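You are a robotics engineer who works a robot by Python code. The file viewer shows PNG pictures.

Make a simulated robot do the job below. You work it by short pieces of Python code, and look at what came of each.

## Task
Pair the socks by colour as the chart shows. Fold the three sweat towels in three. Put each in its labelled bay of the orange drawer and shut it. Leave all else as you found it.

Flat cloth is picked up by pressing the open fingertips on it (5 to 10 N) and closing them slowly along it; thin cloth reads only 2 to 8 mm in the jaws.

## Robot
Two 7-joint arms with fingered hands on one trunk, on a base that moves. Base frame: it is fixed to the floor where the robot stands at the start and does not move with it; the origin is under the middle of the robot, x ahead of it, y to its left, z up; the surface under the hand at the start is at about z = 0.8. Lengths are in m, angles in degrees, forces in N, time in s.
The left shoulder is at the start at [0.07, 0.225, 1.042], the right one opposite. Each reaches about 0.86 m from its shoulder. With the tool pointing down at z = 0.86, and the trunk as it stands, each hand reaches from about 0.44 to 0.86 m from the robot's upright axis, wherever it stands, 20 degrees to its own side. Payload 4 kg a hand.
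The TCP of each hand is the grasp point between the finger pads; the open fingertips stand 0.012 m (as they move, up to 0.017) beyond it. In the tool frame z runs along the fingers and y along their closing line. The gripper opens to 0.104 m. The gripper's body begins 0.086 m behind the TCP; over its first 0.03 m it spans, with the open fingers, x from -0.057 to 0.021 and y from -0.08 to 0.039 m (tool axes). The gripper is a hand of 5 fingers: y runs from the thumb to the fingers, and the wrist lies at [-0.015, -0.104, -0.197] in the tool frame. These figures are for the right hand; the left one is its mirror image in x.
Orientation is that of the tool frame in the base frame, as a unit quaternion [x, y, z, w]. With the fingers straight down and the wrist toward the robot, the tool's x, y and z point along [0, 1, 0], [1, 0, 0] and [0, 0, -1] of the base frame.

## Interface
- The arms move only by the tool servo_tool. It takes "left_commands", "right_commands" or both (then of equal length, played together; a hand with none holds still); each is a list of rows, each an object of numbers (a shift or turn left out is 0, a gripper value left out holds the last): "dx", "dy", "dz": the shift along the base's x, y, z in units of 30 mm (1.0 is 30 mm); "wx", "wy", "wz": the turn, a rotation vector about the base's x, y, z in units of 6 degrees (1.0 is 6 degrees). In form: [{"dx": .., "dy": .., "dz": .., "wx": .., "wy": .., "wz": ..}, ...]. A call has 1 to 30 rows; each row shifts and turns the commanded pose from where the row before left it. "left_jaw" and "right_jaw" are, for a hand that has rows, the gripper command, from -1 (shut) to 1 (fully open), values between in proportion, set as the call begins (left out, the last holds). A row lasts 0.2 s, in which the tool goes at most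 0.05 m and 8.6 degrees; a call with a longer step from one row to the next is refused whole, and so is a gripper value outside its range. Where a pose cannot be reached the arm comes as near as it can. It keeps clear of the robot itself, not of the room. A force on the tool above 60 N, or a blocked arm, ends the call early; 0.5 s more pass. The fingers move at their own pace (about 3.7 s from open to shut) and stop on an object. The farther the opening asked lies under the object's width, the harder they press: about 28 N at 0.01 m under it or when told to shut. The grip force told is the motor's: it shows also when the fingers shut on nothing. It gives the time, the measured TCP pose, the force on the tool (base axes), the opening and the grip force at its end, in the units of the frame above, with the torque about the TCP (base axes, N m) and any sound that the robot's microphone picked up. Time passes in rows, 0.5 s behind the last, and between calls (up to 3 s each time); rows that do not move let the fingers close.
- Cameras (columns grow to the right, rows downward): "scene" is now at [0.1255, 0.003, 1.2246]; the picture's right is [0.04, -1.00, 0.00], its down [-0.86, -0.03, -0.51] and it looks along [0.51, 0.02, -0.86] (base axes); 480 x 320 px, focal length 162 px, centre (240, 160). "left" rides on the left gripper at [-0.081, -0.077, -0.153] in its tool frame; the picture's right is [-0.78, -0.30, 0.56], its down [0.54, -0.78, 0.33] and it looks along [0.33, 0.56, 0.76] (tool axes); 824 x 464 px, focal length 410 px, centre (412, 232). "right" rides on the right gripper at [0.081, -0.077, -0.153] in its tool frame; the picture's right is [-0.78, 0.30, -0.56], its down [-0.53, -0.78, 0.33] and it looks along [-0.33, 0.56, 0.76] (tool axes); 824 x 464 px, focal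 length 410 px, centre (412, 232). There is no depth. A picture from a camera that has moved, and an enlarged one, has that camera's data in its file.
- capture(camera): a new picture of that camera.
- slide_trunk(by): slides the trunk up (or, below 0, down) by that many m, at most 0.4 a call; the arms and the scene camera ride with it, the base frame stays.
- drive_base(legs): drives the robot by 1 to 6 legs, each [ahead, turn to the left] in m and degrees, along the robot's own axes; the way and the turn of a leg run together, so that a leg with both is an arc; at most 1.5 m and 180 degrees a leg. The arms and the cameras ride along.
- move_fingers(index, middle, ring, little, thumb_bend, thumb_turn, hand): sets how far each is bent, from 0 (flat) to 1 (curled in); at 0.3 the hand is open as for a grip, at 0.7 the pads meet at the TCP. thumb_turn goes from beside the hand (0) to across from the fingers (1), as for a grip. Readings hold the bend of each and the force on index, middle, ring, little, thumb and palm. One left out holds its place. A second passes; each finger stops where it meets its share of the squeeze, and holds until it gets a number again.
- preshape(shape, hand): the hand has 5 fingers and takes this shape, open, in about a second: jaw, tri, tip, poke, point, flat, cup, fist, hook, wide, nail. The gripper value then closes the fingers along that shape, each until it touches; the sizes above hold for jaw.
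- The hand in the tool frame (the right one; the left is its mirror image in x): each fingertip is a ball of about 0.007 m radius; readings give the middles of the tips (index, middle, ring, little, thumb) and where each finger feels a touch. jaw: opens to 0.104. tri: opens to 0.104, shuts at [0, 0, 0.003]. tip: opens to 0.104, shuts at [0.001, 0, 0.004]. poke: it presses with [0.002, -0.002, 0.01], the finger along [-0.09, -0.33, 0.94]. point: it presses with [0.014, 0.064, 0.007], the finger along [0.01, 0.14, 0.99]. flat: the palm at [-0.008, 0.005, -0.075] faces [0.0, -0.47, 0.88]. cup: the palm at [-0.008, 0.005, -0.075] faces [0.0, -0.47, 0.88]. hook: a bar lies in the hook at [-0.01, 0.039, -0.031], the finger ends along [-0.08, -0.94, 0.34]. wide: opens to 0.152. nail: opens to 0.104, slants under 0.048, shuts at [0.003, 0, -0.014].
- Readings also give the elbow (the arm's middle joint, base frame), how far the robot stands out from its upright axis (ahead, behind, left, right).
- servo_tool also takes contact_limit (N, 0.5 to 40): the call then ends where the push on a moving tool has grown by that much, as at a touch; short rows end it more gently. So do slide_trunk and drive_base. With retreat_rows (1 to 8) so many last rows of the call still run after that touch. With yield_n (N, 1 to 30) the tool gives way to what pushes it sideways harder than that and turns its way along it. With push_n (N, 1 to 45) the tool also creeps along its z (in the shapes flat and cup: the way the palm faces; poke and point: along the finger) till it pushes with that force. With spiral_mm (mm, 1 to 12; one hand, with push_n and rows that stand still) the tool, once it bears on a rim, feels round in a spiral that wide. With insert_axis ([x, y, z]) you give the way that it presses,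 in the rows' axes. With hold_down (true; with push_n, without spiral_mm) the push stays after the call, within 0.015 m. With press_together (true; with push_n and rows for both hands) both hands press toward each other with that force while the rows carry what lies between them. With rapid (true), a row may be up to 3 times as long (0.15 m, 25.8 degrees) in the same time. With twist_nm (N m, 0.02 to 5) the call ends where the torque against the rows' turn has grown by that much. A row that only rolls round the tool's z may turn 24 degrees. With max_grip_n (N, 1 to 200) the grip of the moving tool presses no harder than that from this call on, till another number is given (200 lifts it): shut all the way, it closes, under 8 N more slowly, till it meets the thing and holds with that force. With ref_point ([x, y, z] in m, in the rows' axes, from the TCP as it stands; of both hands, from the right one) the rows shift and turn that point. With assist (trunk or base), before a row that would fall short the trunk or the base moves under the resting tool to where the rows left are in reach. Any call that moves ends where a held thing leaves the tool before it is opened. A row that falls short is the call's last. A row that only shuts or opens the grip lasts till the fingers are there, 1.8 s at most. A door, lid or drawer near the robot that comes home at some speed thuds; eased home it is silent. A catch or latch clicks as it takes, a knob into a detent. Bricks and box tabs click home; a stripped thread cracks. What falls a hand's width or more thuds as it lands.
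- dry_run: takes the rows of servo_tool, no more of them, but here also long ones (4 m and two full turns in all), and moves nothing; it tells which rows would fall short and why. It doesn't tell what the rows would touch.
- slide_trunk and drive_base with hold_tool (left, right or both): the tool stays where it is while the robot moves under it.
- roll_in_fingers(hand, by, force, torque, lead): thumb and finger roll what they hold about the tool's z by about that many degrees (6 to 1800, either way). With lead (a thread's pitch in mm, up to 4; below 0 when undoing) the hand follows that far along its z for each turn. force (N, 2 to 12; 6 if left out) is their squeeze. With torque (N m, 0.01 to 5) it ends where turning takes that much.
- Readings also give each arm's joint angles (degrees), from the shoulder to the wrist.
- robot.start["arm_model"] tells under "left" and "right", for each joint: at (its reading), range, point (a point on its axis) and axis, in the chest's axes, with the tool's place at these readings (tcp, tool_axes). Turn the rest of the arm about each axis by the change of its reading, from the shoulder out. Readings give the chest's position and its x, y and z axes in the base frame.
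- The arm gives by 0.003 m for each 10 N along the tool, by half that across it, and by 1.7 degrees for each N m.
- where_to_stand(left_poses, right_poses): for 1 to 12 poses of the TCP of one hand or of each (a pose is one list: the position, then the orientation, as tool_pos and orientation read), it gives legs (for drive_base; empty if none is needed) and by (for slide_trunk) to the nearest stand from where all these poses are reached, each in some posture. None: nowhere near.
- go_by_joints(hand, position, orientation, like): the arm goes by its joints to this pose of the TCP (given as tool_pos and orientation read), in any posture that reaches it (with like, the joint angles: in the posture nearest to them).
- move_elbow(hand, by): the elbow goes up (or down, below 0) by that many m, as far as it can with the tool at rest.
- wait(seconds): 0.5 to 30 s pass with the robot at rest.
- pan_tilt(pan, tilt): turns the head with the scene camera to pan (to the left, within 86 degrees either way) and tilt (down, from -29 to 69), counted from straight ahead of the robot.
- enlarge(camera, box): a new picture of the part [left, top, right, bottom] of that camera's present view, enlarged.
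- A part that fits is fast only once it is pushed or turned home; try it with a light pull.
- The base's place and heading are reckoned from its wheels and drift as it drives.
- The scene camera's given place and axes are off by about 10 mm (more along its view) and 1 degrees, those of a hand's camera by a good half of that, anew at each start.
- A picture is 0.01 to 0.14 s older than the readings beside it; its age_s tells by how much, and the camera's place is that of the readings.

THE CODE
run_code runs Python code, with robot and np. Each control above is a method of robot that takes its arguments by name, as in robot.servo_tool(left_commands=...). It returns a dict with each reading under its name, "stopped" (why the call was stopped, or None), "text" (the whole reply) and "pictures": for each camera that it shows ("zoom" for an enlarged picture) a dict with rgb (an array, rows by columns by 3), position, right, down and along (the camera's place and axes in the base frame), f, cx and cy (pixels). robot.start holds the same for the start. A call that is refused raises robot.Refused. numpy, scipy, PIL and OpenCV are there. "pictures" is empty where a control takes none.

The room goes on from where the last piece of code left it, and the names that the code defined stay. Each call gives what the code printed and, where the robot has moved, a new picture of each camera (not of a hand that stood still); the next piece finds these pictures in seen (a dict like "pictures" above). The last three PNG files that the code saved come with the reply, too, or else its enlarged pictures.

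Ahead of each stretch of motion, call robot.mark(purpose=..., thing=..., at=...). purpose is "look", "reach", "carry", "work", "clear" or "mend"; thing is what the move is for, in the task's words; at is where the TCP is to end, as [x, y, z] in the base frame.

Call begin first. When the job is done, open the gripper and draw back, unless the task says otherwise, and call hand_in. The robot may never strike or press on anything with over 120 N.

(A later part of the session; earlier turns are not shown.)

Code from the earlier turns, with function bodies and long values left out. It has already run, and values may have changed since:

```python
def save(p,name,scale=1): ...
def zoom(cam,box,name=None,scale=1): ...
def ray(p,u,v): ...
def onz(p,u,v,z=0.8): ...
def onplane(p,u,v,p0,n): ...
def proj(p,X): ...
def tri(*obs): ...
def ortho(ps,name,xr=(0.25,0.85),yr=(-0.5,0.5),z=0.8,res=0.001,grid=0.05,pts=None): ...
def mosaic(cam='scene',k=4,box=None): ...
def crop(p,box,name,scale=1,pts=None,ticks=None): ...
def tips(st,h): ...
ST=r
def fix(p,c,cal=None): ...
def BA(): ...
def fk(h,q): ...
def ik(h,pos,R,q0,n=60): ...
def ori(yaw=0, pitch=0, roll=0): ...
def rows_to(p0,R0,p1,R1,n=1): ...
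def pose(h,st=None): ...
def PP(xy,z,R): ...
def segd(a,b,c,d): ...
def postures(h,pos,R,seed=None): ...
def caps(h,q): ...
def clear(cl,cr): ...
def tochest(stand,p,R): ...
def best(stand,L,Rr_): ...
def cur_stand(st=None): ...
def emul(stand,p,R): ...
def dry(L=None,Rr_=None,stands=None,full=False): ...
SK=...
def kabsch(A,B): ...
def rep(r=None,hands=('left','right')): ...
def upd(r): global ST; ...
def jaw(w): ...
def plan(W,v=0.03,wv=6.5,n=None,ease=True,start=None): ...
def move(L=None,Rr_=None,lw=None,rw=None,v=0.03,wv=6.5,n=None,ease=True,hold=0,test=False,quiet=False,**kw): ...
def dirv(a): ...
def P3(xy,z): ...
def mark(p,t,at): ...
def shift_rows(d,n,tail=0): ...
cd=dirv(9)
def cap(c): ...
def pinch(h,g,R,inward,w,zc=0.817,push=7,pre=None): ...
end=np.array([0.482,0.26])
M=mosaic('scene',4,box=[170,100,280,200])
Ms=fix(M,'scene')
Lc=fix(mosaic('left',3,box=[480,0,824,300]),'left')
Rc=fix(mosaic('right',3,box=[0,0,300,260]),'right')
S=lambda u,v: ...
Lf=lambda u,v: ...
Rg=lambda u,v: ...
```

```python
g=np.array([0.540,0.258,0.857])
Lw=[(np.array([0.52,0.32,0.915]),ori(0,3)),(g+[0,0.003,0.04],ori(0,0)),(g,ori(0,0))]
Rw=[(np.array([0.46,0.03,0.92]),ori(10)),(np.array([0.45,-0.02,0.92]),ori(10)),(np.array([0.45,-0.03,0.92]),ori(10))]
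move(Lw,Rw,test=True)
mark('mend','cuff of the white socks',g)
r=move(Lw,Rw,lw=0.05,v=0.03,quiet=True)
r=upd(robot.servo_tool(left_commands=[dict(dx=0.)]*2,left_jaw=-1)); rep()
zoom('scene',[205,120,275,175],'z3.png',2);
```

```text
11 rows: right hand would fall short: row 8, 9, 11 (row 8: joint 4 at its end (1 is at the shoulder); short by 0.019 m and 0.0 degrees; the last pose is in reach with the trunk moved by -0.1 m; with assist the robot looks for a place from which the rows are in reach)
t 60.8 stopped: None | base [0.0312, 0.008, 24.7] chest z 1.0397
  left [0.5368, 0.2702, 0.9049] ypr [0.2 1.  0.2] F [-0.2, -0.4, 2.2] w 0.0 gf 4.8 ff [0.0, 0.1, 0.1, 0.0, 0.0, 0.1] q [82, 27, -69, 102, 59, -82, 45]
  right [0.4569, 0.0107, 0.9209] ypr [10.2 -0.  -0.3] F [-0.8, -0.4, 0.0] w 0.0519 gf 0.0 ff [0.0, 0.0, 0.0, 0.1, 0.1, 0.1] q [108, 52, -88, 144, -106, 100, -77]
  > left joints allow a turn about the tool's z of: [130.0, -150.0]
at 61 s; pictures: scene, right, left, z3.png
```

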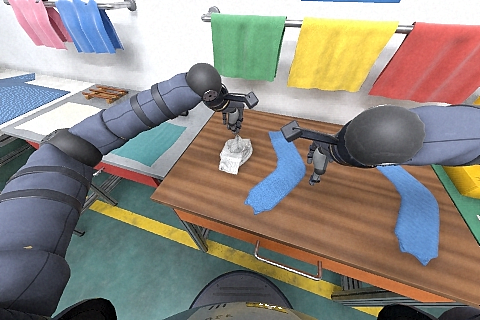

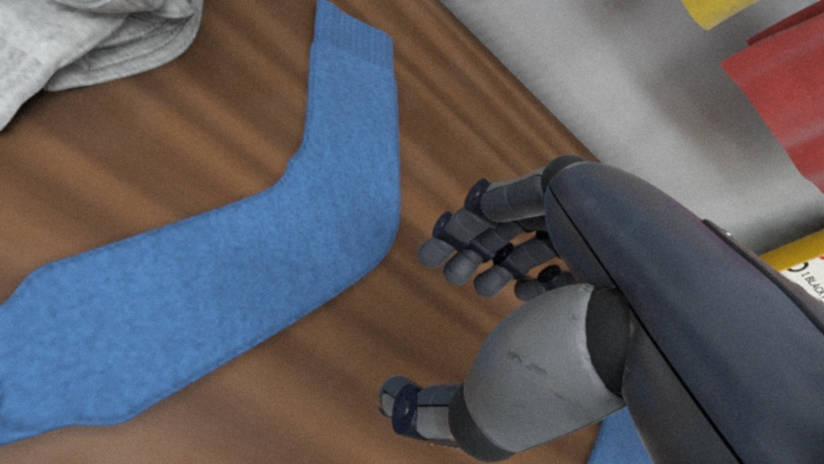

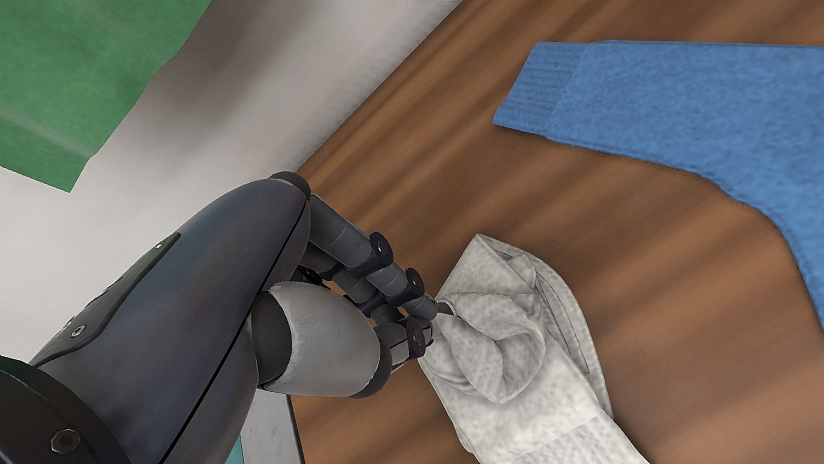

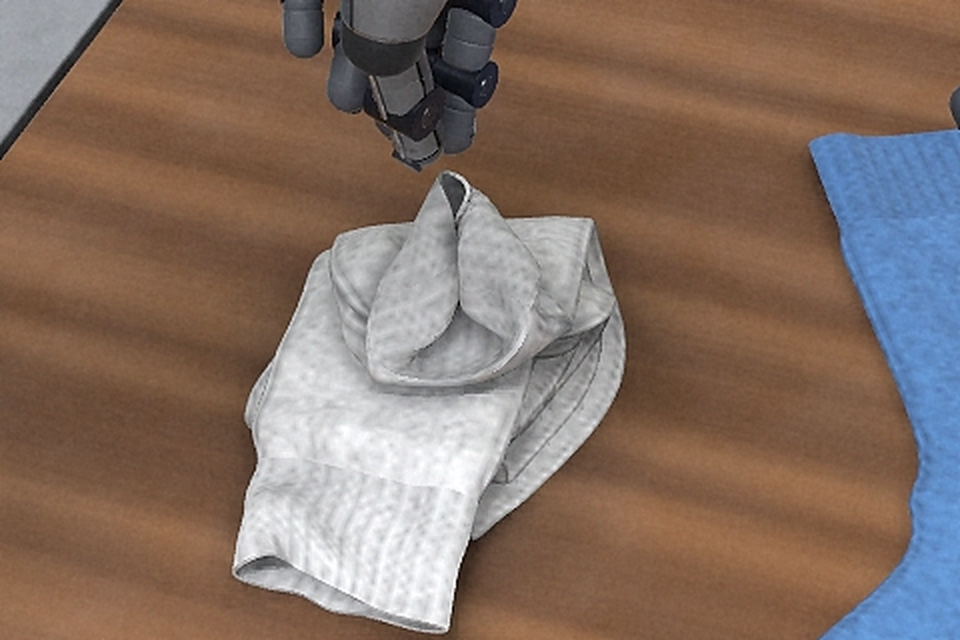

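```python
class Short(Exception): pass
def check(L=None,Rr_=None,v=0.03,wv=6.5):
    W={h:w for h,w in (('left',L),('right',Rr_)) if w is not None}
    rows=plan(W,v,wv,None,True)
    if len(next(iter(rows.values())))>30: rows=plan(W,v,wv,30,False)
    t=robot.dry_run(**{h+'_commands':rows[h] for h in rows})['text']
    return 'every row is in reach' in t,'\n'.join(l for l in t.split('\n') if 'fingertips at' not in l)
def go(L=None,Rr_=None,tol=0.012,**kw):
    ok,t=check(L,Rr_,kw.get('v',0.03),kw.get('wv',6.5))
    if not ok: raise Short(t)
    r=move(L,Rr_,**kw)
    for h,w in (('left',L),('right',Rr_)):
        if w is not None and np.linalg.norm(np.array(r[h+'_tool_pos'])-w[-1][0])>tol:
            rep(r); raise Short('%s ended %s off: %s'%(h,np.array(r[h+'_tool_pos'])-w[-1][0],r['stopped']))
    return r
r=go([(g+[0,0.008,0.04],ori(0,0)),(g+[0,0.003,0.025],ori(0,0)),(g,ori(0,0))],lw=0.05,n=10,quiet=True)
r=upd(robot.servo_tool(left_commands=[dict(dx=0.)]*2,left_jaw=-1)); rep(r,('left',))
r=go([(np.array([0.505,0.256,0.862]),ori(0,-10)),(np.array([0.475,0.254,0.847]),ori(0,-20))],v=0.018)
zoom('scene',[205,125,275,180],'z3.png',2);
```

```text
t 65.9 stopped: None | base [0.0312, 0.008, 24.7] chest z 1.0397
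  left [0.5403, 0.2581, 0.8569] ypr [ 0.2  0.2 -0.1] F [-0.2, -0.5, 1.5] w 0.0 gf 28.1 ff [0.1, 0.1, 0.0, 0.0, 0.1, 0.0] q [77, 26, -71, 101, 54, -79, 47]
  > left joints allow a turn about the tool's z of: [130.0, -150.0]
t 67.4 stopped: None | base [0.0312, 0.008, 24.7] chest z 1.0395
  left [0.475, 0.2543, 0.8472] ypr [ -0.3 -20.   -0. ] F [1.0, -1.1, 0.7] w 0.0 gf 28.2 ff [0.1, 0.1, 0.0, 0.1, 0.1, 0.1] q [80, 25, -72, 99, 70, -93, 45]
  > left joints allow a turn about the tool's z of: [120.0, -120.0]
at 68 s; pictures: scene, left, z3.png
```

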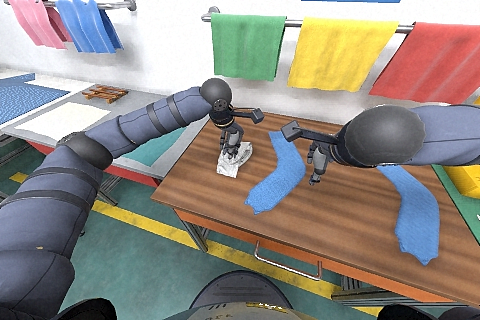

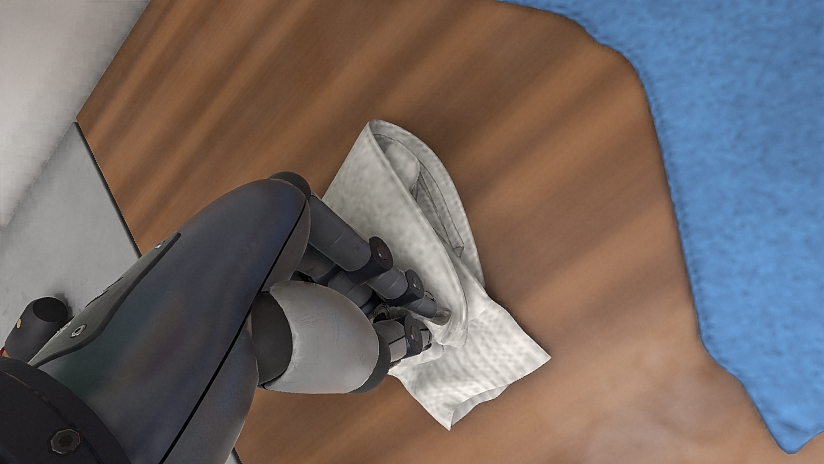

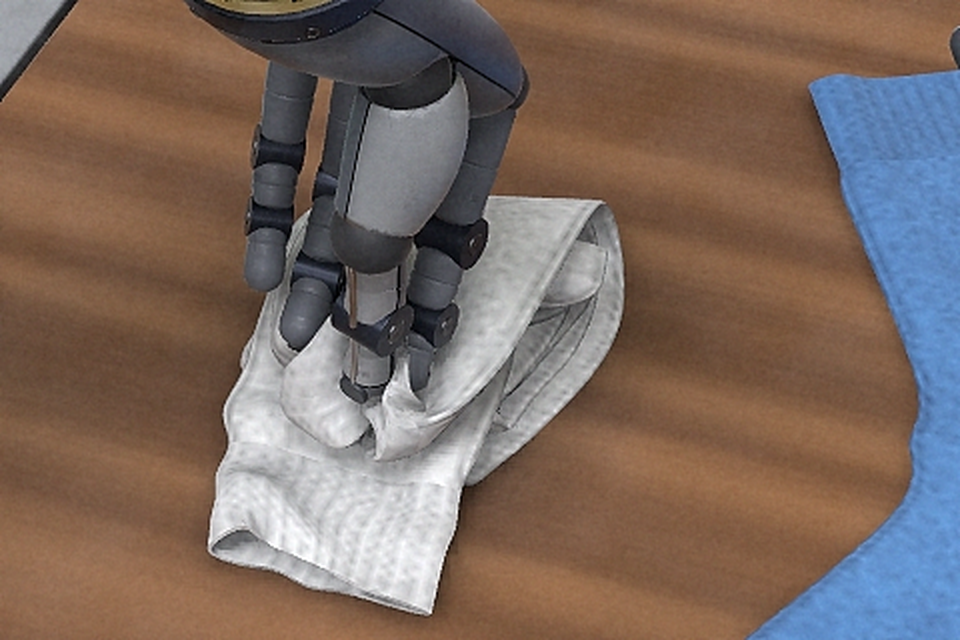

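```python
mark('clear','white socks',[0.5,0.3,0.92])
r=go([(np.array([0.458,0.252,0.853]),ori(0,-20))],lw=0.045,n=7,ease=False,quiet=True)
r=move([(np.array([0.445,0.255,0.885]),ori(0,-15)),(np.array([0.53,0.36,0.925]),ori(10,0))],v=0.03)
M=mosaic('scene',4,box=[170,100,280,200])
ortho(fix(M,'scene'),'o1.png',xr=(0.38,0.68),yr=(0.1,0.40),z=0.812,res=0.0005)
zoom('scene',[205,130,265,175],'z3.png',2);
```

```text
t 71.3 stopped: None | base [0.0312, 0.008, 24.7] chest z 1.04
  left [0.5292, 0.3607, 0.9254] ypr [10.1 -0.3  0. ] F [-0.4, -0.4, 0.7] w 0.0455 gf 0.1 ff [0.0, 0.0, 0.0, 0.0, 0.0, 0.0] q [83, 35, -66, 98, 61, -84, 43]
  > left joints allow a turn about the tool's z of: [120.0, -140.0]
at 71 s; pictures: scene, left, o1.png, z3.png
```

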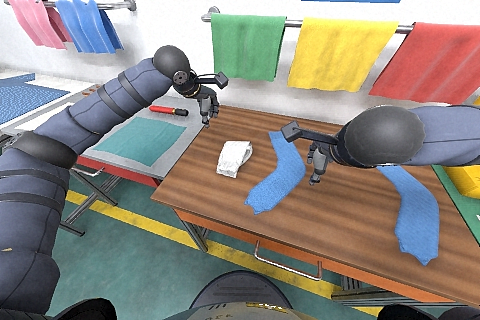

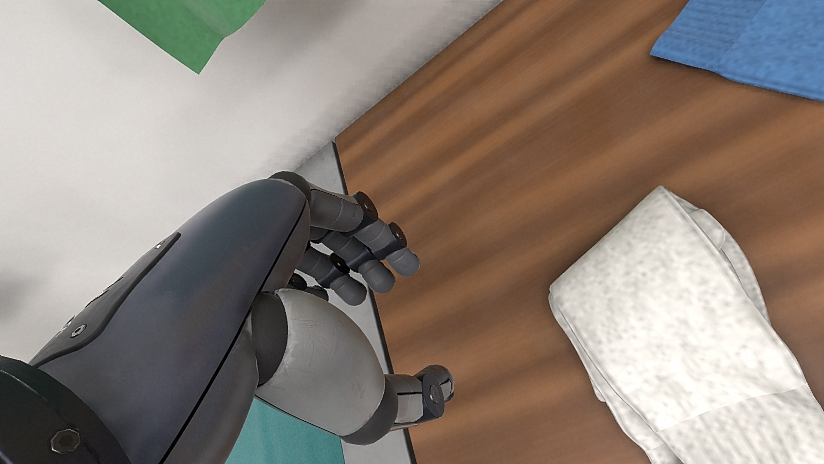

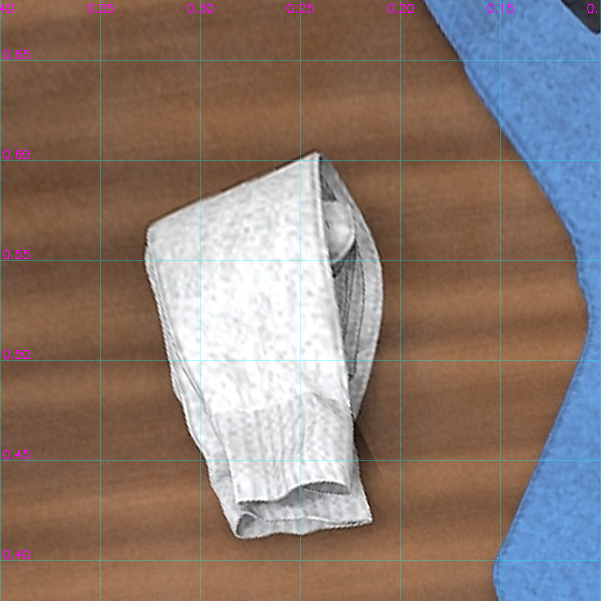

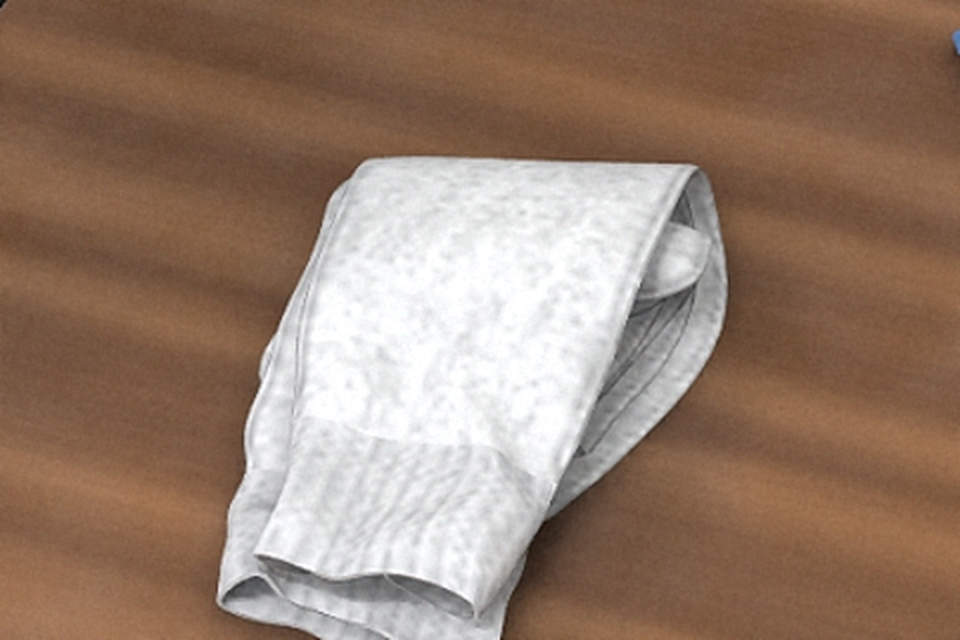

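```python
tB2=np.array([0.3905,-0.2675])+0.052*dirv(-13); cB2=np.array([0.762,-0.195])-0.036*dirv(39.6)
th,Tb,_=kabsch(SK['B2'],SK['B1']); tB1=Tb(tB2+0.015*dirv(-13)); cB1=Tb(cB2-0.015*dirv(39.6)); print(th,tB2,cB2,tB1,cB1)
for s1,s2 in (((0.05,0.007,-30,1.04),(0.03,0.015,-8,1.04)),((0.04,0.007,-32,1.04),(0.02,0.015,-3,1.04)),((0.05,0.007,-30,1.04),(0.0,0.02,0,1.04))):
  for dt,dc in ((0,0),(20,-15),(35,-25)):
    L=[(P3(cB2,0.86),ori(39.6+dc)),(P3(cB2,0.815),ori(39.6+dc)),(P3(cB2,0.95)-[0.03,0,0],ori(30+dc,20)),(P3(cB1,0.92)-[0,0.1,0],ori(28+dc,15)),(P3(cB1,0.82),ori(33+dc))]
    Rr=[(P3(tB2,0.86),ori(-13+dt)),(P3(tB2,0.815),ori(-13+dt)),(P3(tB2,0.95)+[0.015,0,0],ori(-13+dt)),(P3(tB1,0.92)-[0,0.1,0],ori(-20+dt)),(P3(tB1,0.82),ori(-20+dt))]
    print(s1,s2,dt,dc,dry(L,Rr,[s1,s1,s1,s2,s2])[:330])
```

```text
-6.85253232232861 [ 0.4412 -0.2792] [ 0.7343 -0.2179] [0.4055 0.105 ] [0.6771 0.1278]
(0.05, 0.007, -30, 1.04) (0.03, 0.015, -8, 1.04) 0 0 every row is in reach
(0.05, 0.007, -30, 1.04) (0.03, 0.015, -8, 1.04) 20 -15 every row is in reach
(0.05, 0.007, -30, 1.04) (0.03, 0.015, -8, 1.04) 35 -25 every row is in reach
(0.04, 0.007, -32, 1.04) (0.02, 0.015, -3, 1.04) 0 0 every row is in reach
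(0.04, 0.007, -32, 1.04) (0.02, 0.015, -3, 1.04) 20 -15 every row is in reach
(0.04, 0.007, -32, 1.04) (0.02, 0.015, -3, 1.04) 35 -25 every row is in reach
(0.05, 0.007, -30, 1.04) (0.0, 0.02, 0, 1.04) 0 0 every row is in reach
(0.05, 0.007, -30, 1.04) (0.0, 0.02, 0, 1.04) 20 -15 every row is in reach
(0.05, 0.007, -30, 1.04) (0.0, 0.02, 0, 1.04) 35 -25 every row is in reach
at 71 s; pictures: scene
```

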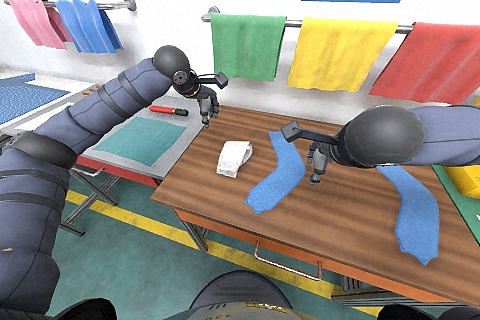

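```python
for s1 in ((0.05,0.008,-26,1.04),(0.06,0.008,-22,1.04),(0.04,0.008,-28,1.04),(0.06,0.008,-17,1.04)):
  for dt,dc in ((0,0),(10,-10),(20,-15)):
    L=[(P3(cB2,0.86),ori(39.6+dc)),(P3(cB2,0.815),ori(39.6+dc)),(P3(cB2,0.95)-[0.03,0,0],ori(30+dc,20)),(P3(cB1,0.92)-[0,0.1,0],ori(28+dc,15)),(P3(cB1,0.82),ori(33+dc))]
    Rr=[(P3(tB2,0.86),ori(-13+dt)),(P3(tB2,0.815),ori(-13+dt)),(P3(tB2,0.95)+[0.015,0,0],ori(-13+dt)),(P3(tB1,0.92)-[0,0.1,0],ori(-20+dt)),(P3(tB1,0.82),ori(-20+dt)),(P3(tB1-0.035*dirv(-24),0.815),ori(-20+dt))]
    print(s1,dt,dc,dry(L+[L[-1]],Rr,s1)[:200])
```

```text
(0.05, 0.008, -26, 1.04) 0 0 right hand would fall short: row 5, 6 (row 5: the arm would meet the robot's body; short by 0.081 m and 0.0 degrees; no clear posture reaches the last pose from here; it does with the base -0.2 m ahea
(0.05, 0.008, -26, 1.04) 10 -10 right hand would fall short: row 5, 6 (row 5: the arm would meet the robot's body; short by 0.055 m and 0.0 degrees; no clear posture reaches the last pose from here; it does with the base -0.2 m ahea
(0.05, 0.008, -26, 1.04) 20 -15 right hand would fall short: row 5, 6 (row 5: the arm would meet the robot's body; short by 0.024 m and 0.0 degrees; no clear posture reaches the last pose from here; it does with the base -0.1 m ahea
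(0.06, 0.008, -22, 1.04) 0 0 right hand would fall short: row 5, 6 (row 5: the arm would meet the robot's body; short by 0.059 m and 0.0 degrees; no clear posture reaches the last pose from here; it does with the base -0.2 m ahea
(0.06, 0.008, -22, 1.04) 10 -10 right hand would fall short: row 5, 6 (row 5: the arm would meet the robot's body; short by 0.031 m and 0.0 degrees; no clear posture reaches the last pose from here; it does with the base -0.1 m ahea
(0.06, 0.008, -22, 1.04) 20 -15 right hand would fall short: row 6 (row 6: the arm would meet the robot's body; short by 0.035 m and 0.0 degrees; no clear posture reaches the last pose from here; it does with the base -0.1 m ahead a
(0.04, 0.008, -28, 1.04) 0 0 right hand would fall short: row 5, 6 (row 5: the arm would meet the robot's body; short by 0.091 m and 0.0 degrees; no clear posture reaches the last pose from here; it does with the tool turned by [
(0.04, 0.008, -28, 1.04) 10 -10 right hand would fall short: row 5, 6 (row 5: the arm would meet the robot's body; short by 0.066 m and 0.0 degrees; no clear posture reaches the last pose from here; it does with the base -0.2 m ahea
(0.04, 0.008, -28, 1.04) 20 -15 right hand would fall short: row 5, 6 (row 5: the arm would meet the robot's body; short by 0.035 m and 0.0 degrees; no clear posture reaches the last pose from here; it does with the base -0.1 m ahea
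(0.06, 0.008, -17, 1.04) 0 0 left hand would fall short: row 1, 2, 3 (row 1: the arm would meet the robot's body; short by 0.012 m and 4.0 degrees; another posture of the arm reaches the last pose; with assist the robot looks for
(0.06, 0.008, -17, 1.04) 10 -10 left hand would fall short: row 2 (row 2: the arm would meet the robot's body; short by 0.011 m and 0.0 degrees; another posture of the arm reaches the last pose; with assist the robot looks for a pla
(0.06, 0.008, -17, 1.04) 20 -15 right hand would fall short: row 6 (row 6: the arm would meet the robot's body; short by 0.007 m and 0.0 degrees; the last pose is in reach with the trunk moved by -0.15 m; with assist the robot looks
at 71 s; pictures: scene
```

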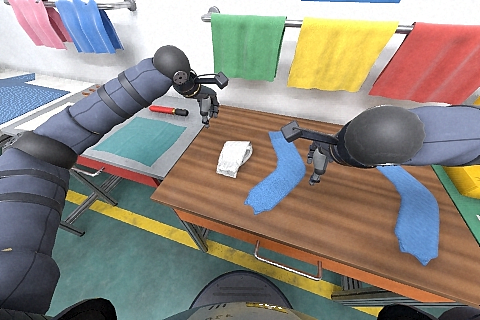

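```python
mark('reach','blue sock',P3(cB2,0.814))
r=upd(robot.drive_base(legs=[[0.015,-54]])); rep()
M=mosaic('scene',3)
ortho(fix(M,'scene'),'o1.png',xr=(0.2,0.95),yr=(-0.5,0.5),z=0.805,pts=SK['B1']+SK['B2']);
```

```text
t 74.4 stopped: None | base [0.0455, 0.0068, -29.8] chest z 1.04
  left [0.6221, -0.1974, 0.9252] ypr [-44.6  -0.3  -0. ] F [-0.9, -0.2, 0.6] w 0.0455 gf 0.1 ff [0.0, 0.0, 0.0, 0.0, 0.0, 0.0] q [83, 35, -66, 98, 61, -84, 43]
  right [0.2947, -0.3398, 0.9208] ypr [-44.5  -0.1  -0.3] F [0.2, 0.3, 0.5] w 0.0519 gf 0.0 ff [0.1, 0.0, 0.1, 0.0, 0.0, 0.0] q [108, 52, -88, 144, -106, 100, -77]
at 74 s; pictures: scene, right, left, o1.png
```

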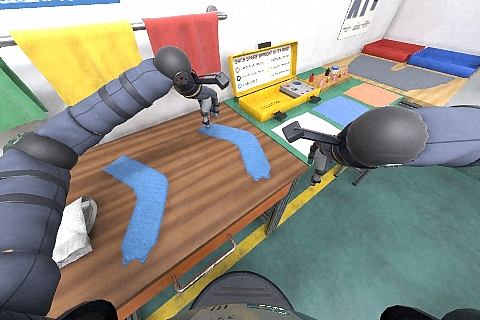

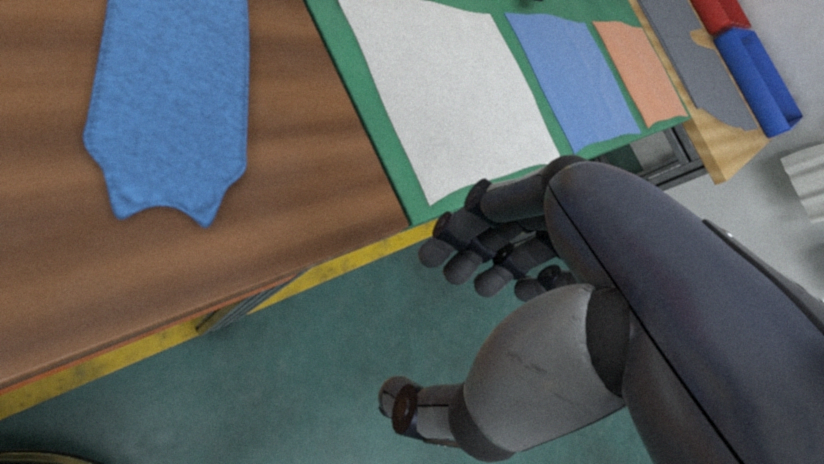

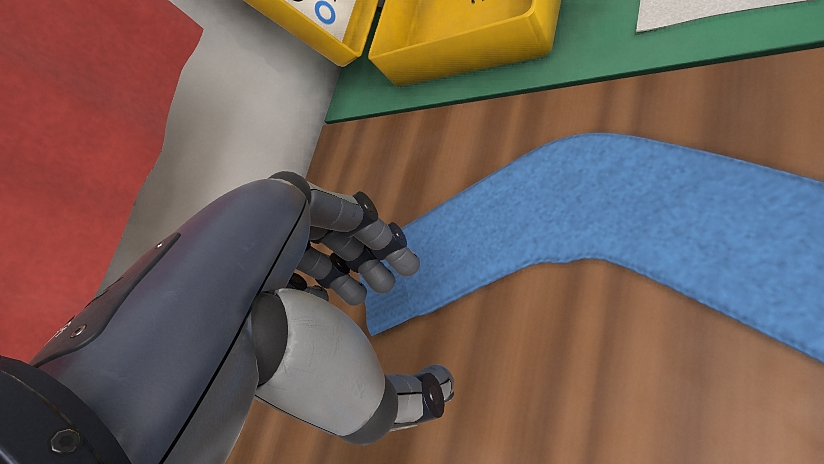

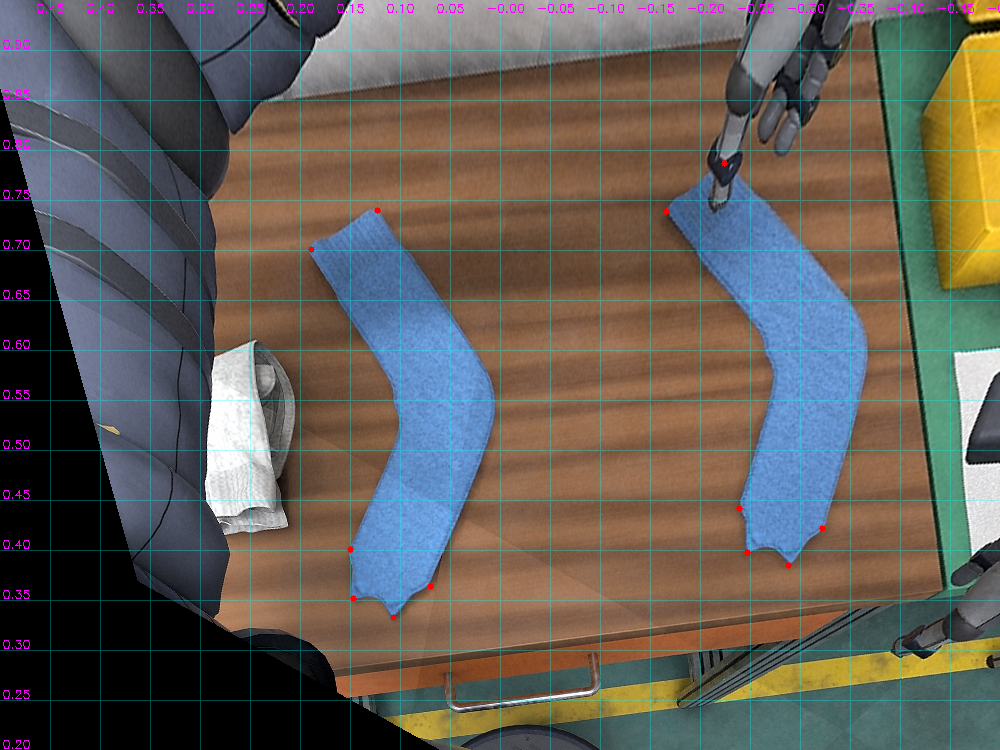

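```python
tB2=np.array([0.3905,-0.2675])+0.049*dirv(-13); cB2=np.array([0.762,-0.195])-0.037*dirv(39.6)
Lw=[(P3(cB2,0.87)+[-0.025,0,0],ori(22)),(P3(cB2,0.835),ori(34)),(P3(cB2,0.815),ori(35))]
Rw=[(P3(tB2,0.87)+[-0.025,-0.01,0],ori(-15)),(P3(tB2,0.835),ori(-9)),(P3(tB2,0.815),ori(-9))]
r=go(Lw,Rw,lw=0.04,rw=0.04,v=0.028,quiet=True)
r=upd(robot.servo_tool(left_commands=[dict(dx=0.)]*4,right_commands=[dict(dx=0.)]*4,push_n=7)); rep()
r=upd(robot.servo_tool(left_commands=shift_rows(-0.014*dirv(38),7,2),right_commands=shift_rows(0.014*dirv(-12),7,2),push_n=7,left_jaw=-1,right_jaw=-1)); rep()
```

```text
t 79.2 stopped: None | base [0.0455, 0.0068, -29.8] chest z 1.0408
  left [0.7331, -0.218, 0.813] ypr [34.9  0.4 -0.2] F [0.1, 0.3, 8.7] w 0.0383 gf 0.0 ff [0.0, 0.0, 0.1, 0.0, 0.1, 0.1] q [80, 6, -74, 46, 36, -101, 98]
  right [0.4388, -0.2781, 0.8129] ypr [-9.2  0.5  0. ] F [-1.2, -2.4, 5.8] w 0.0403 gf 0.1 ff [0.1, 0.1, 0.0, 0.0, 0.1, 0.0] q [90, 37, -97, 122, -129, 70, -107]
  > left joints allow a turn about the tool's z of: [140.0, -20.0]
  > right joints allow a turn about the tool's z of: [310.0, -40.0]
t 81.6 stopped: None | base [0.0455, 0.0068, -29.8] chest z 1.0407
  left [0.7215, -0.2267, 0.8132] ypr [35.   0.2 -0.2] F [0.1, -0.1, 5.1] w 0.0 gf 28.2 ff [0.0, 0.1, 0.0, 0.1, 0.0, 0.0] q [80, 5, -73, 47, 35, -103, 99]
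  right [0.4528, -0.281, 0.8136] ypr [-9.1  0.4  0.1] F [-1.6, -0.7, 6.7] w 0.0 gf 27.6 ff [0.0, 0.1, 0.0, 0.0, 0.1, 0.0] q [90, 36, -96, 119, -128, 69, -109]
  > left joints allow a turn about the tool's z of: [150.0, -20.0]
  > right joints allow a turn about the tool's z of: [120.0, -40.0]
at 82 s; pictures: scene, right, left
```

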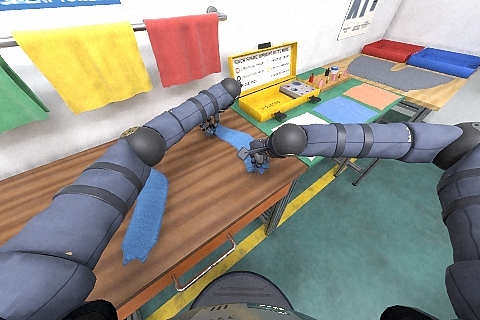

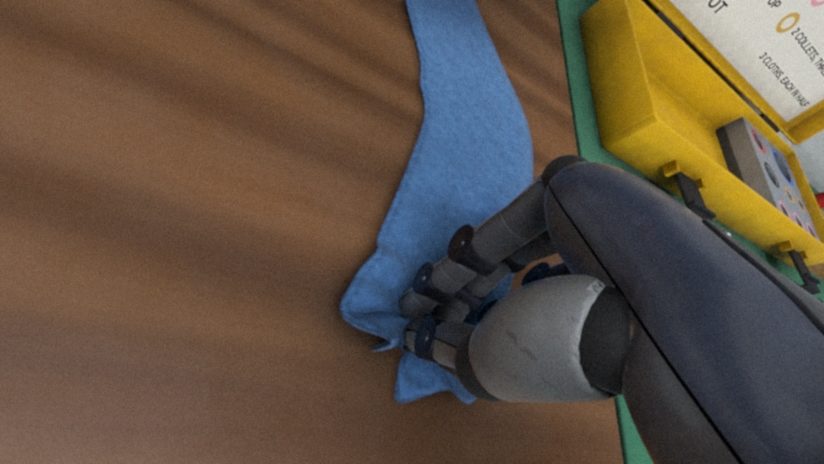

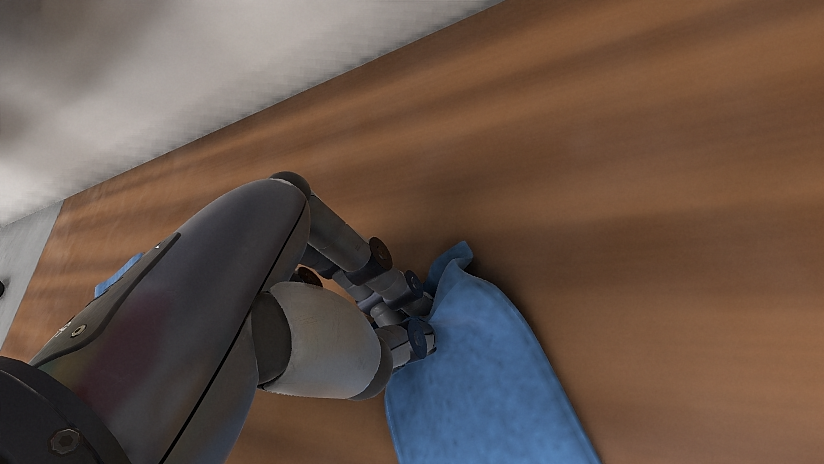

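```python
gL,_=pose('left'); gR,_=pose('right'); dL=Tb(gL[:2]); dR=Tb(gR[:2]); print(dL,dR)
for s2 in ((0.025,0.011,3,1.04),(0.025,0.011,7,1.04),(0.025,0.011,-3,1.04)):
    print(s2,dry([(P3(dL,0.92)-[0,0.1,0],ori(32,15)),(P3(dL,0.82),ori(28)),(P3(dL,0.86)+[0.02,0.01,0],ori(28))],[(P3(dR,0.92)-[0,0.1,0],ori(-10)),(P3(dR,0.82),ori(-16)),(P3(dR-0.035*dirv(-24),0.815),ori(-16))],s2)[:200])
mark('carry','blue sock',P3(dR,0.82))
r=go([(gL+[-0.002,0,0.03],ori(33,3)),(gL+[-0.022,0.015,0.135],ori(18,20))],[(gR+[0,0,0.03],ori(-9)),(gR+[-0.008,0.02,0.135],ori(-14))],v=0.024)
```

```text
[0.676  0.1287] [0.4027 0.1069]
(0.025, 0.011, 3, 1.04) every row is in reach
(0.025, 0.011, 7, 1.04) every row is in reach
(0.025, 0.011, -3, 1.04) every row is in reach
t 85.3 stopped: None | base [0.0455, 0.0068, -29.8] chest z 1.0392
  left [0.701, -0.211, 0.9438] ypr [18.1 19.9  0.1] F [-0.9, 0.2, -2.5] w 0.0 gf 27.6 ff [0.0, 0.0, 0.1, 0.0, 0.1, 0.0] q [90, 14, -80, 77, 29, -112, 92]
  right [0.4444, -0.2612, 0.9439] ypr [-14.   -0.3   0.1] F [0.5, -1.0, 0.0] w 0.0 gf 28.1 ff [0.0, 0.0, 0.1, 0.0, 0.0, 0.0] q [104, 32, -86, 118, -109, 82, -108]
  > left joints allow a turn about the tool's z of: [170.0, -60.0]
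  > right joints allow a turn about the tool's z of: [100.0, -40.0]
at 86 s; pictures: scene, right, left
```

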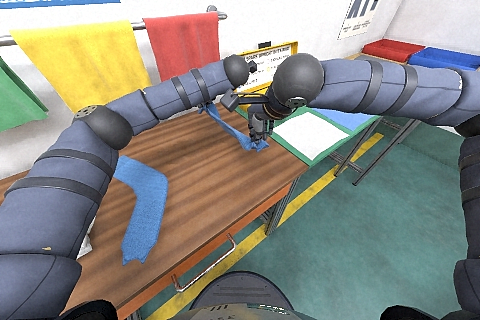

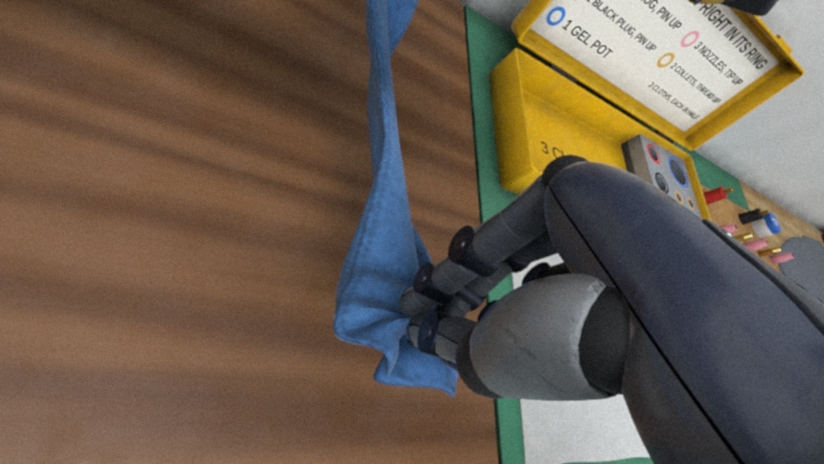

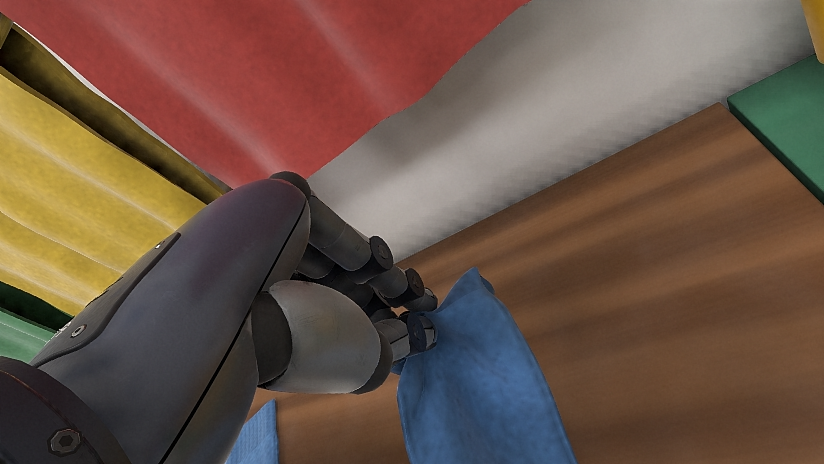

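```python
r=upd(robot.drive_base(legs=[[-0.025,26]])); rep()
nn=dirv(94.5)
arc=[(0.105,0.115),(0.06,0.07),(0.02,0.035),(0.0,0.009)]
Lw=[(P3(dL-s*nn,0.814+h),ori(y,p)) for (s,h),(y,p) in zip(arc,((34,16),(30,10),(28,4),(28,0)))]
Rw=[(P3(dR-s*nn,0.814+h),ori(y)) for (s,h),y in zip(arc,(-6,-13,-16,-16))]
r=go(Lw,Rw,v=0.02,wv=4)
zoom('scene',[150,110,270,220],'z3.png',2);
```

```text
t 87.7 stopped: None | base [0.0197, 0.0122, -3.9] chest z 1.0393
  left [0.7046, 0.1088, 0.9437] ypr [44.3 19.8  0.1] F [-0.2, 0.1, -1.9] w 0.0 gf 27.6 ff [0.0, 0.0, 0.1, 0.1, 0.0, 0.0] q [90, 14, -80, 77, 29, -112, 92]
  right [0.4968, -0.0486, 0.9436] ypr [12.3 -0.3  0. ] F [-1.0, -0.8, -0.5] w 0.0 gf 28.1 ff [0.0, 0.1, 0.0, 0.0, 0.1, 0.1] q [104, 32, -86, 118, -109, 82, -107]
t 91.5 stopped: None | base [0.0197, 0.0122, -3.9] chest z 1.0395
  left [0.6755, 0.128, 0.823] ypr [27.9 -0.2 -0.1] F [-0.2, -0.4, 2.4] w 0.0 gf 28.6 ff [0.0, 0.1, 0.0, 0.0, 0.0, 0.1] q [76, 28, -73, 87, 40, -96, 83]
  right [0.4025, 0.1061, 0.8229] ypr [-16.    0.3  -0.1] F [-0.5, -0.4, 1.9] w 0.0 gf 27.9 ff [0.0, 0.0, 0.0, 0.0, 0.0, 0.0] q [96, -9, -97, 109, -116, 105, -52]
  > left joints allow a turn about the tool's z of: [150.0, -80.0]
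  > right joints allow a turn about the tool's z of: [60.0, -100.0]
at 91 s; pictures: scene, right, left, z3.png
```

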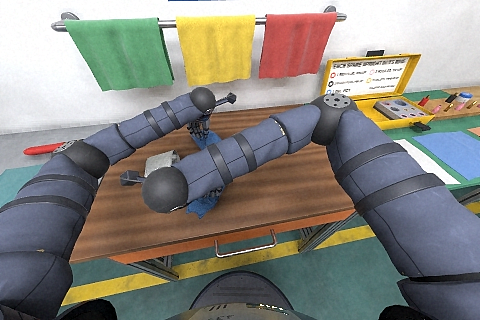

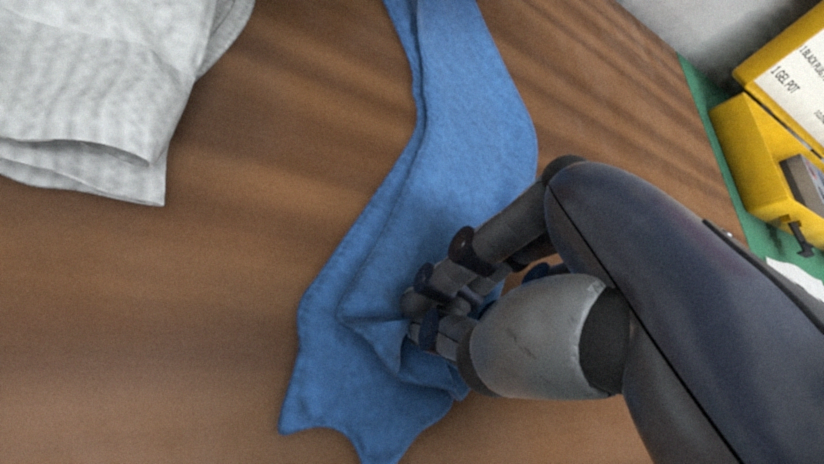

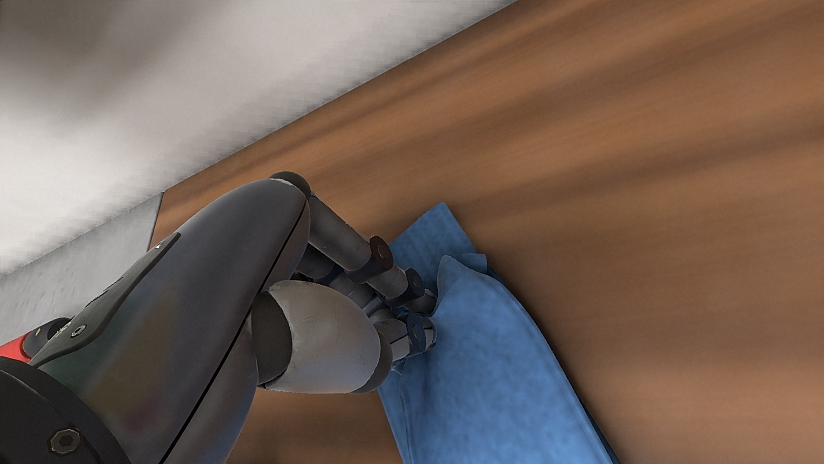

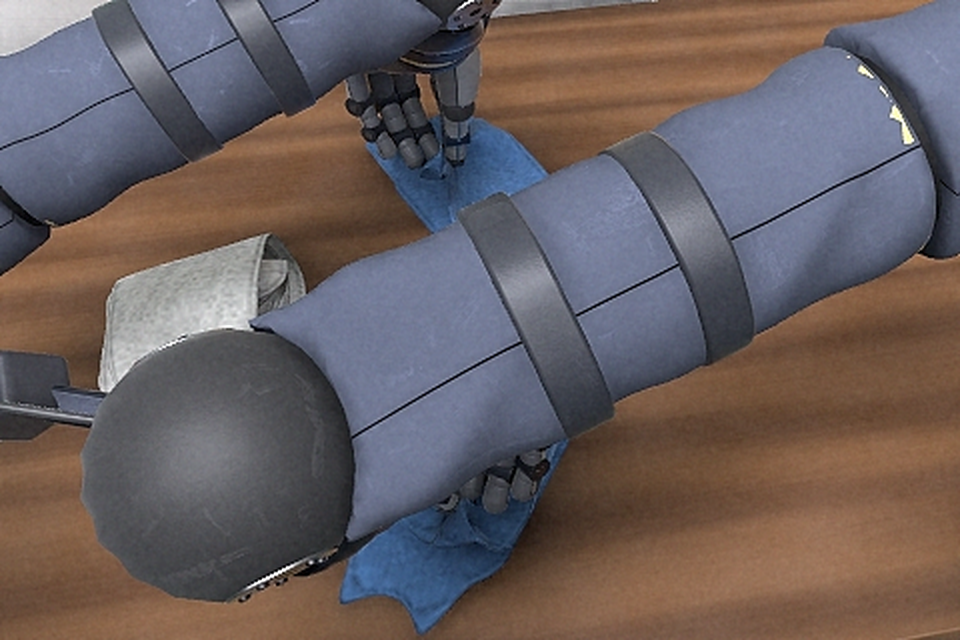

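```python
dL=dL+[0,0.007]; dR=dR+[0,0.011]
r=go([(P3(dL,0.8165),ori(28))],[(P3(dR,0.8165),ori(-16))],n=3,quiet=True)
mark('clear','blue sock',P3(dR,0.85))
eL=dL+0.02*dirv(31); eR=dR-0.02*dirv(-22)
r=go([(P3(eL,0.8165),ori(28))],[(P3(eR,0.8165),ori(-16))],lw=0.05,rw=0.05,n=9,ease=False)
r=go([(P3(eL,0.85),ori(28))],[(P3(eR,0.85),ori(-16))],n=3,quiet=True)
ortho(cap('right'),'o1.png',xr=(0.3,0.7),yr=(-0.05,0.3),z=0.808,res=0.0005,pts=tips(ST,'right'))
ortho(cap('left'),'o2.png',xr=(0.55,0.8),yr=(0,0.3),z=0.808,res=0.0005,pts=tips(ST,'left'));
```

```text
t 94.9 stopped: None | base [0.0197, 0.0122, -3.9] chest z 1.0395
  left [0.6943, 0.146, 0.8155] ypr [27.9 -0.2 -0.1] F [-1.8, 0.1, 0.4] w 0.0506 gf 0.0 ff [0.1, 0.0, 0.0, 0.0, 0.0, 0.0] q [76, 28, -73, 83, 40, -93, 80]
  right [0.3847, 0.1261, 0.816] ypr [-15.8   0.   -0.2] F [0.4, -1.0, 3.3] w 0.0499 gf 0.0 ff [0.0, 0.0, 0.0, 0.0, 0.0, 0.0] q [95, -13, -97, 107, -116, 106, -50]
  > left joints allow a turn about the tool's z of: [130.0, -60.0]
  > right joints allow a turn about the tool's z of: [30.0, -100.0]
at 96 s; pictures: scene, right, left, o1.png, o2.png
```

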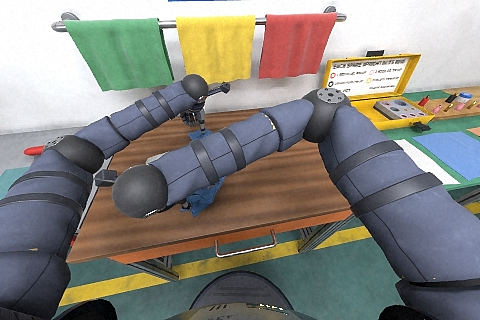

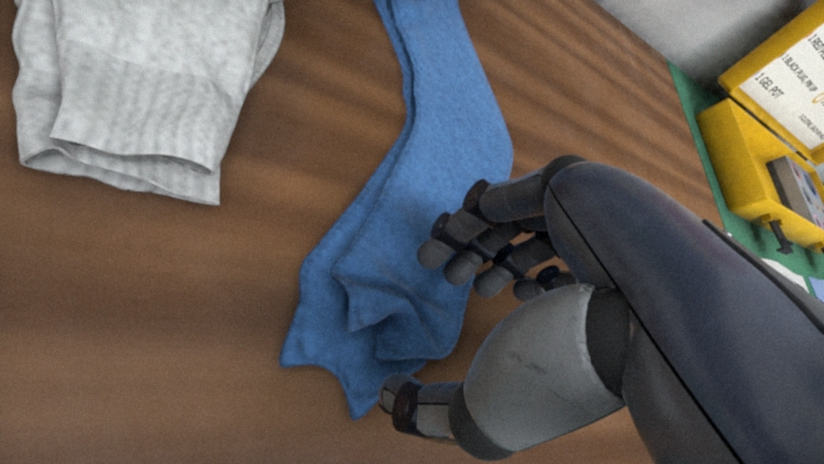

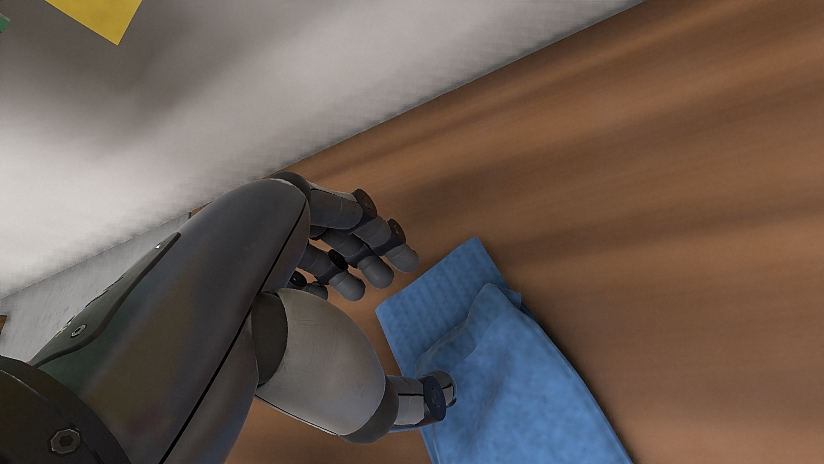

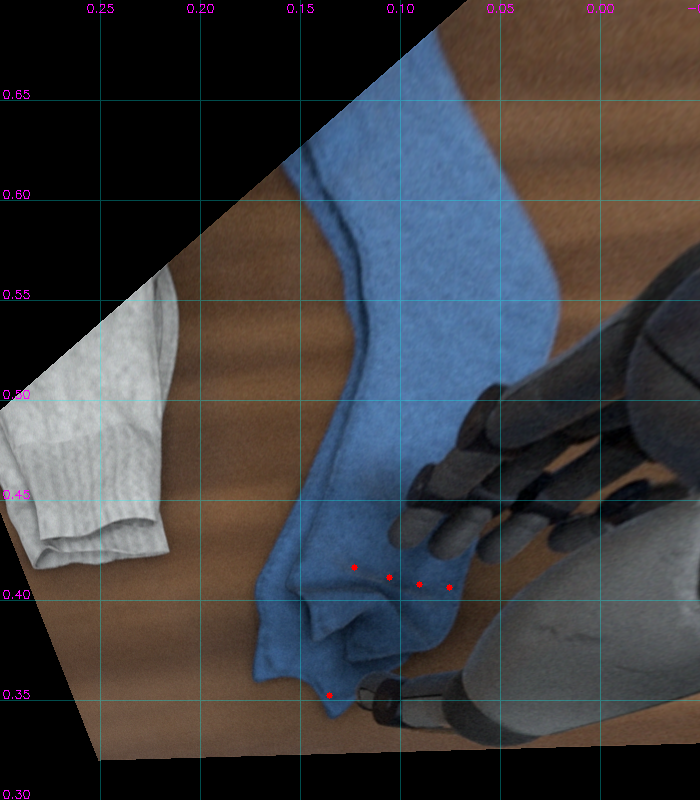

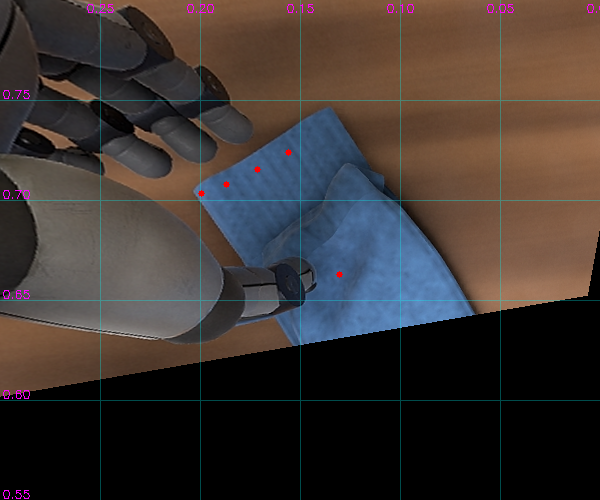

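```python
g=np.array([0.397,0.127]); fd=dirv(-22)
mark('reach','toes of the blue socks',P3(g,0.814))
r=go([(np.array([0.69,0.20,0.885]),ori(22)),(np.array([0.66,0.30,0.90]),ori(15,5))],[(P3(g,0.835),ori(-17)),(P3(g,0.8165),ori(-18))],lw=0.046,v=0.035,quiet=True)
r=upd(robot.servo_tool(right_commands=[dict(dx=0.)]*3,push_n=7)); print(r['right_tool_pos'],r['right_force'])
r=upd(robot.servo_tool(right_commands=shift_rows(0.018*fd,8,2),push_n=7,right_jaw=-1)); rep(r,('right',))
g,_=pose('right'); F1=np.array([0.521,0.081]); end=np.array([0.607,0.105])
mark('work','blue socks',P3(end,0.832))
r=go(None,[(P3(g[:2]+0.025*fd,0.85),ori(-15,2)),(P3(F1-0.008*fd,0.915),ori(2,6)),(P3(end-0.035*dirv(16),0.875),ori(15,8)),(P3(end,0.834),ori(22,8))],v=0.02)
zoom('scene',[170,120,260,190],'z3.png',2);
```

```text
[0.3974, 0.1275, 0.8149] [-0.2, -0.2, 4.9]
t 101.2 stopped: None | base [0.0197, 0.0122, -3.9] chest z 1.0396
  right [0.4144, 0.1204, 0.8154] ypr [-18.6   0.1   0.2] F [0.6, -0.8, 7.4] w 0.0 gf 8.8 ff [0.1, 0.0, 0.0, 0.0, 0.0, 0.0] q [95, -11, -98, 104, -116, 103, -52]
  > right joints allow a turn about the tool's z of: [40.0, -100.0]
t 105.2 stopped: None | base [0.0197, 0.0122, -3.9] chest z 1.0396
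  right [0.6062, 0.1056, 0.8305] ypr [22.   7.7 -0.1] F [-0.1, -1.3, -0.5] w 0.0 gf 27.6 ff [0.0, 0.0, 0.0, 0.1, 0.0, 0.0] q [95, 6, -100, 88, -127, 59, -109]
  > right joints allow a turn about the tool's z of: [80.0, -30.0]
at 105 s; pictures: scene, right, left, z3.png
```

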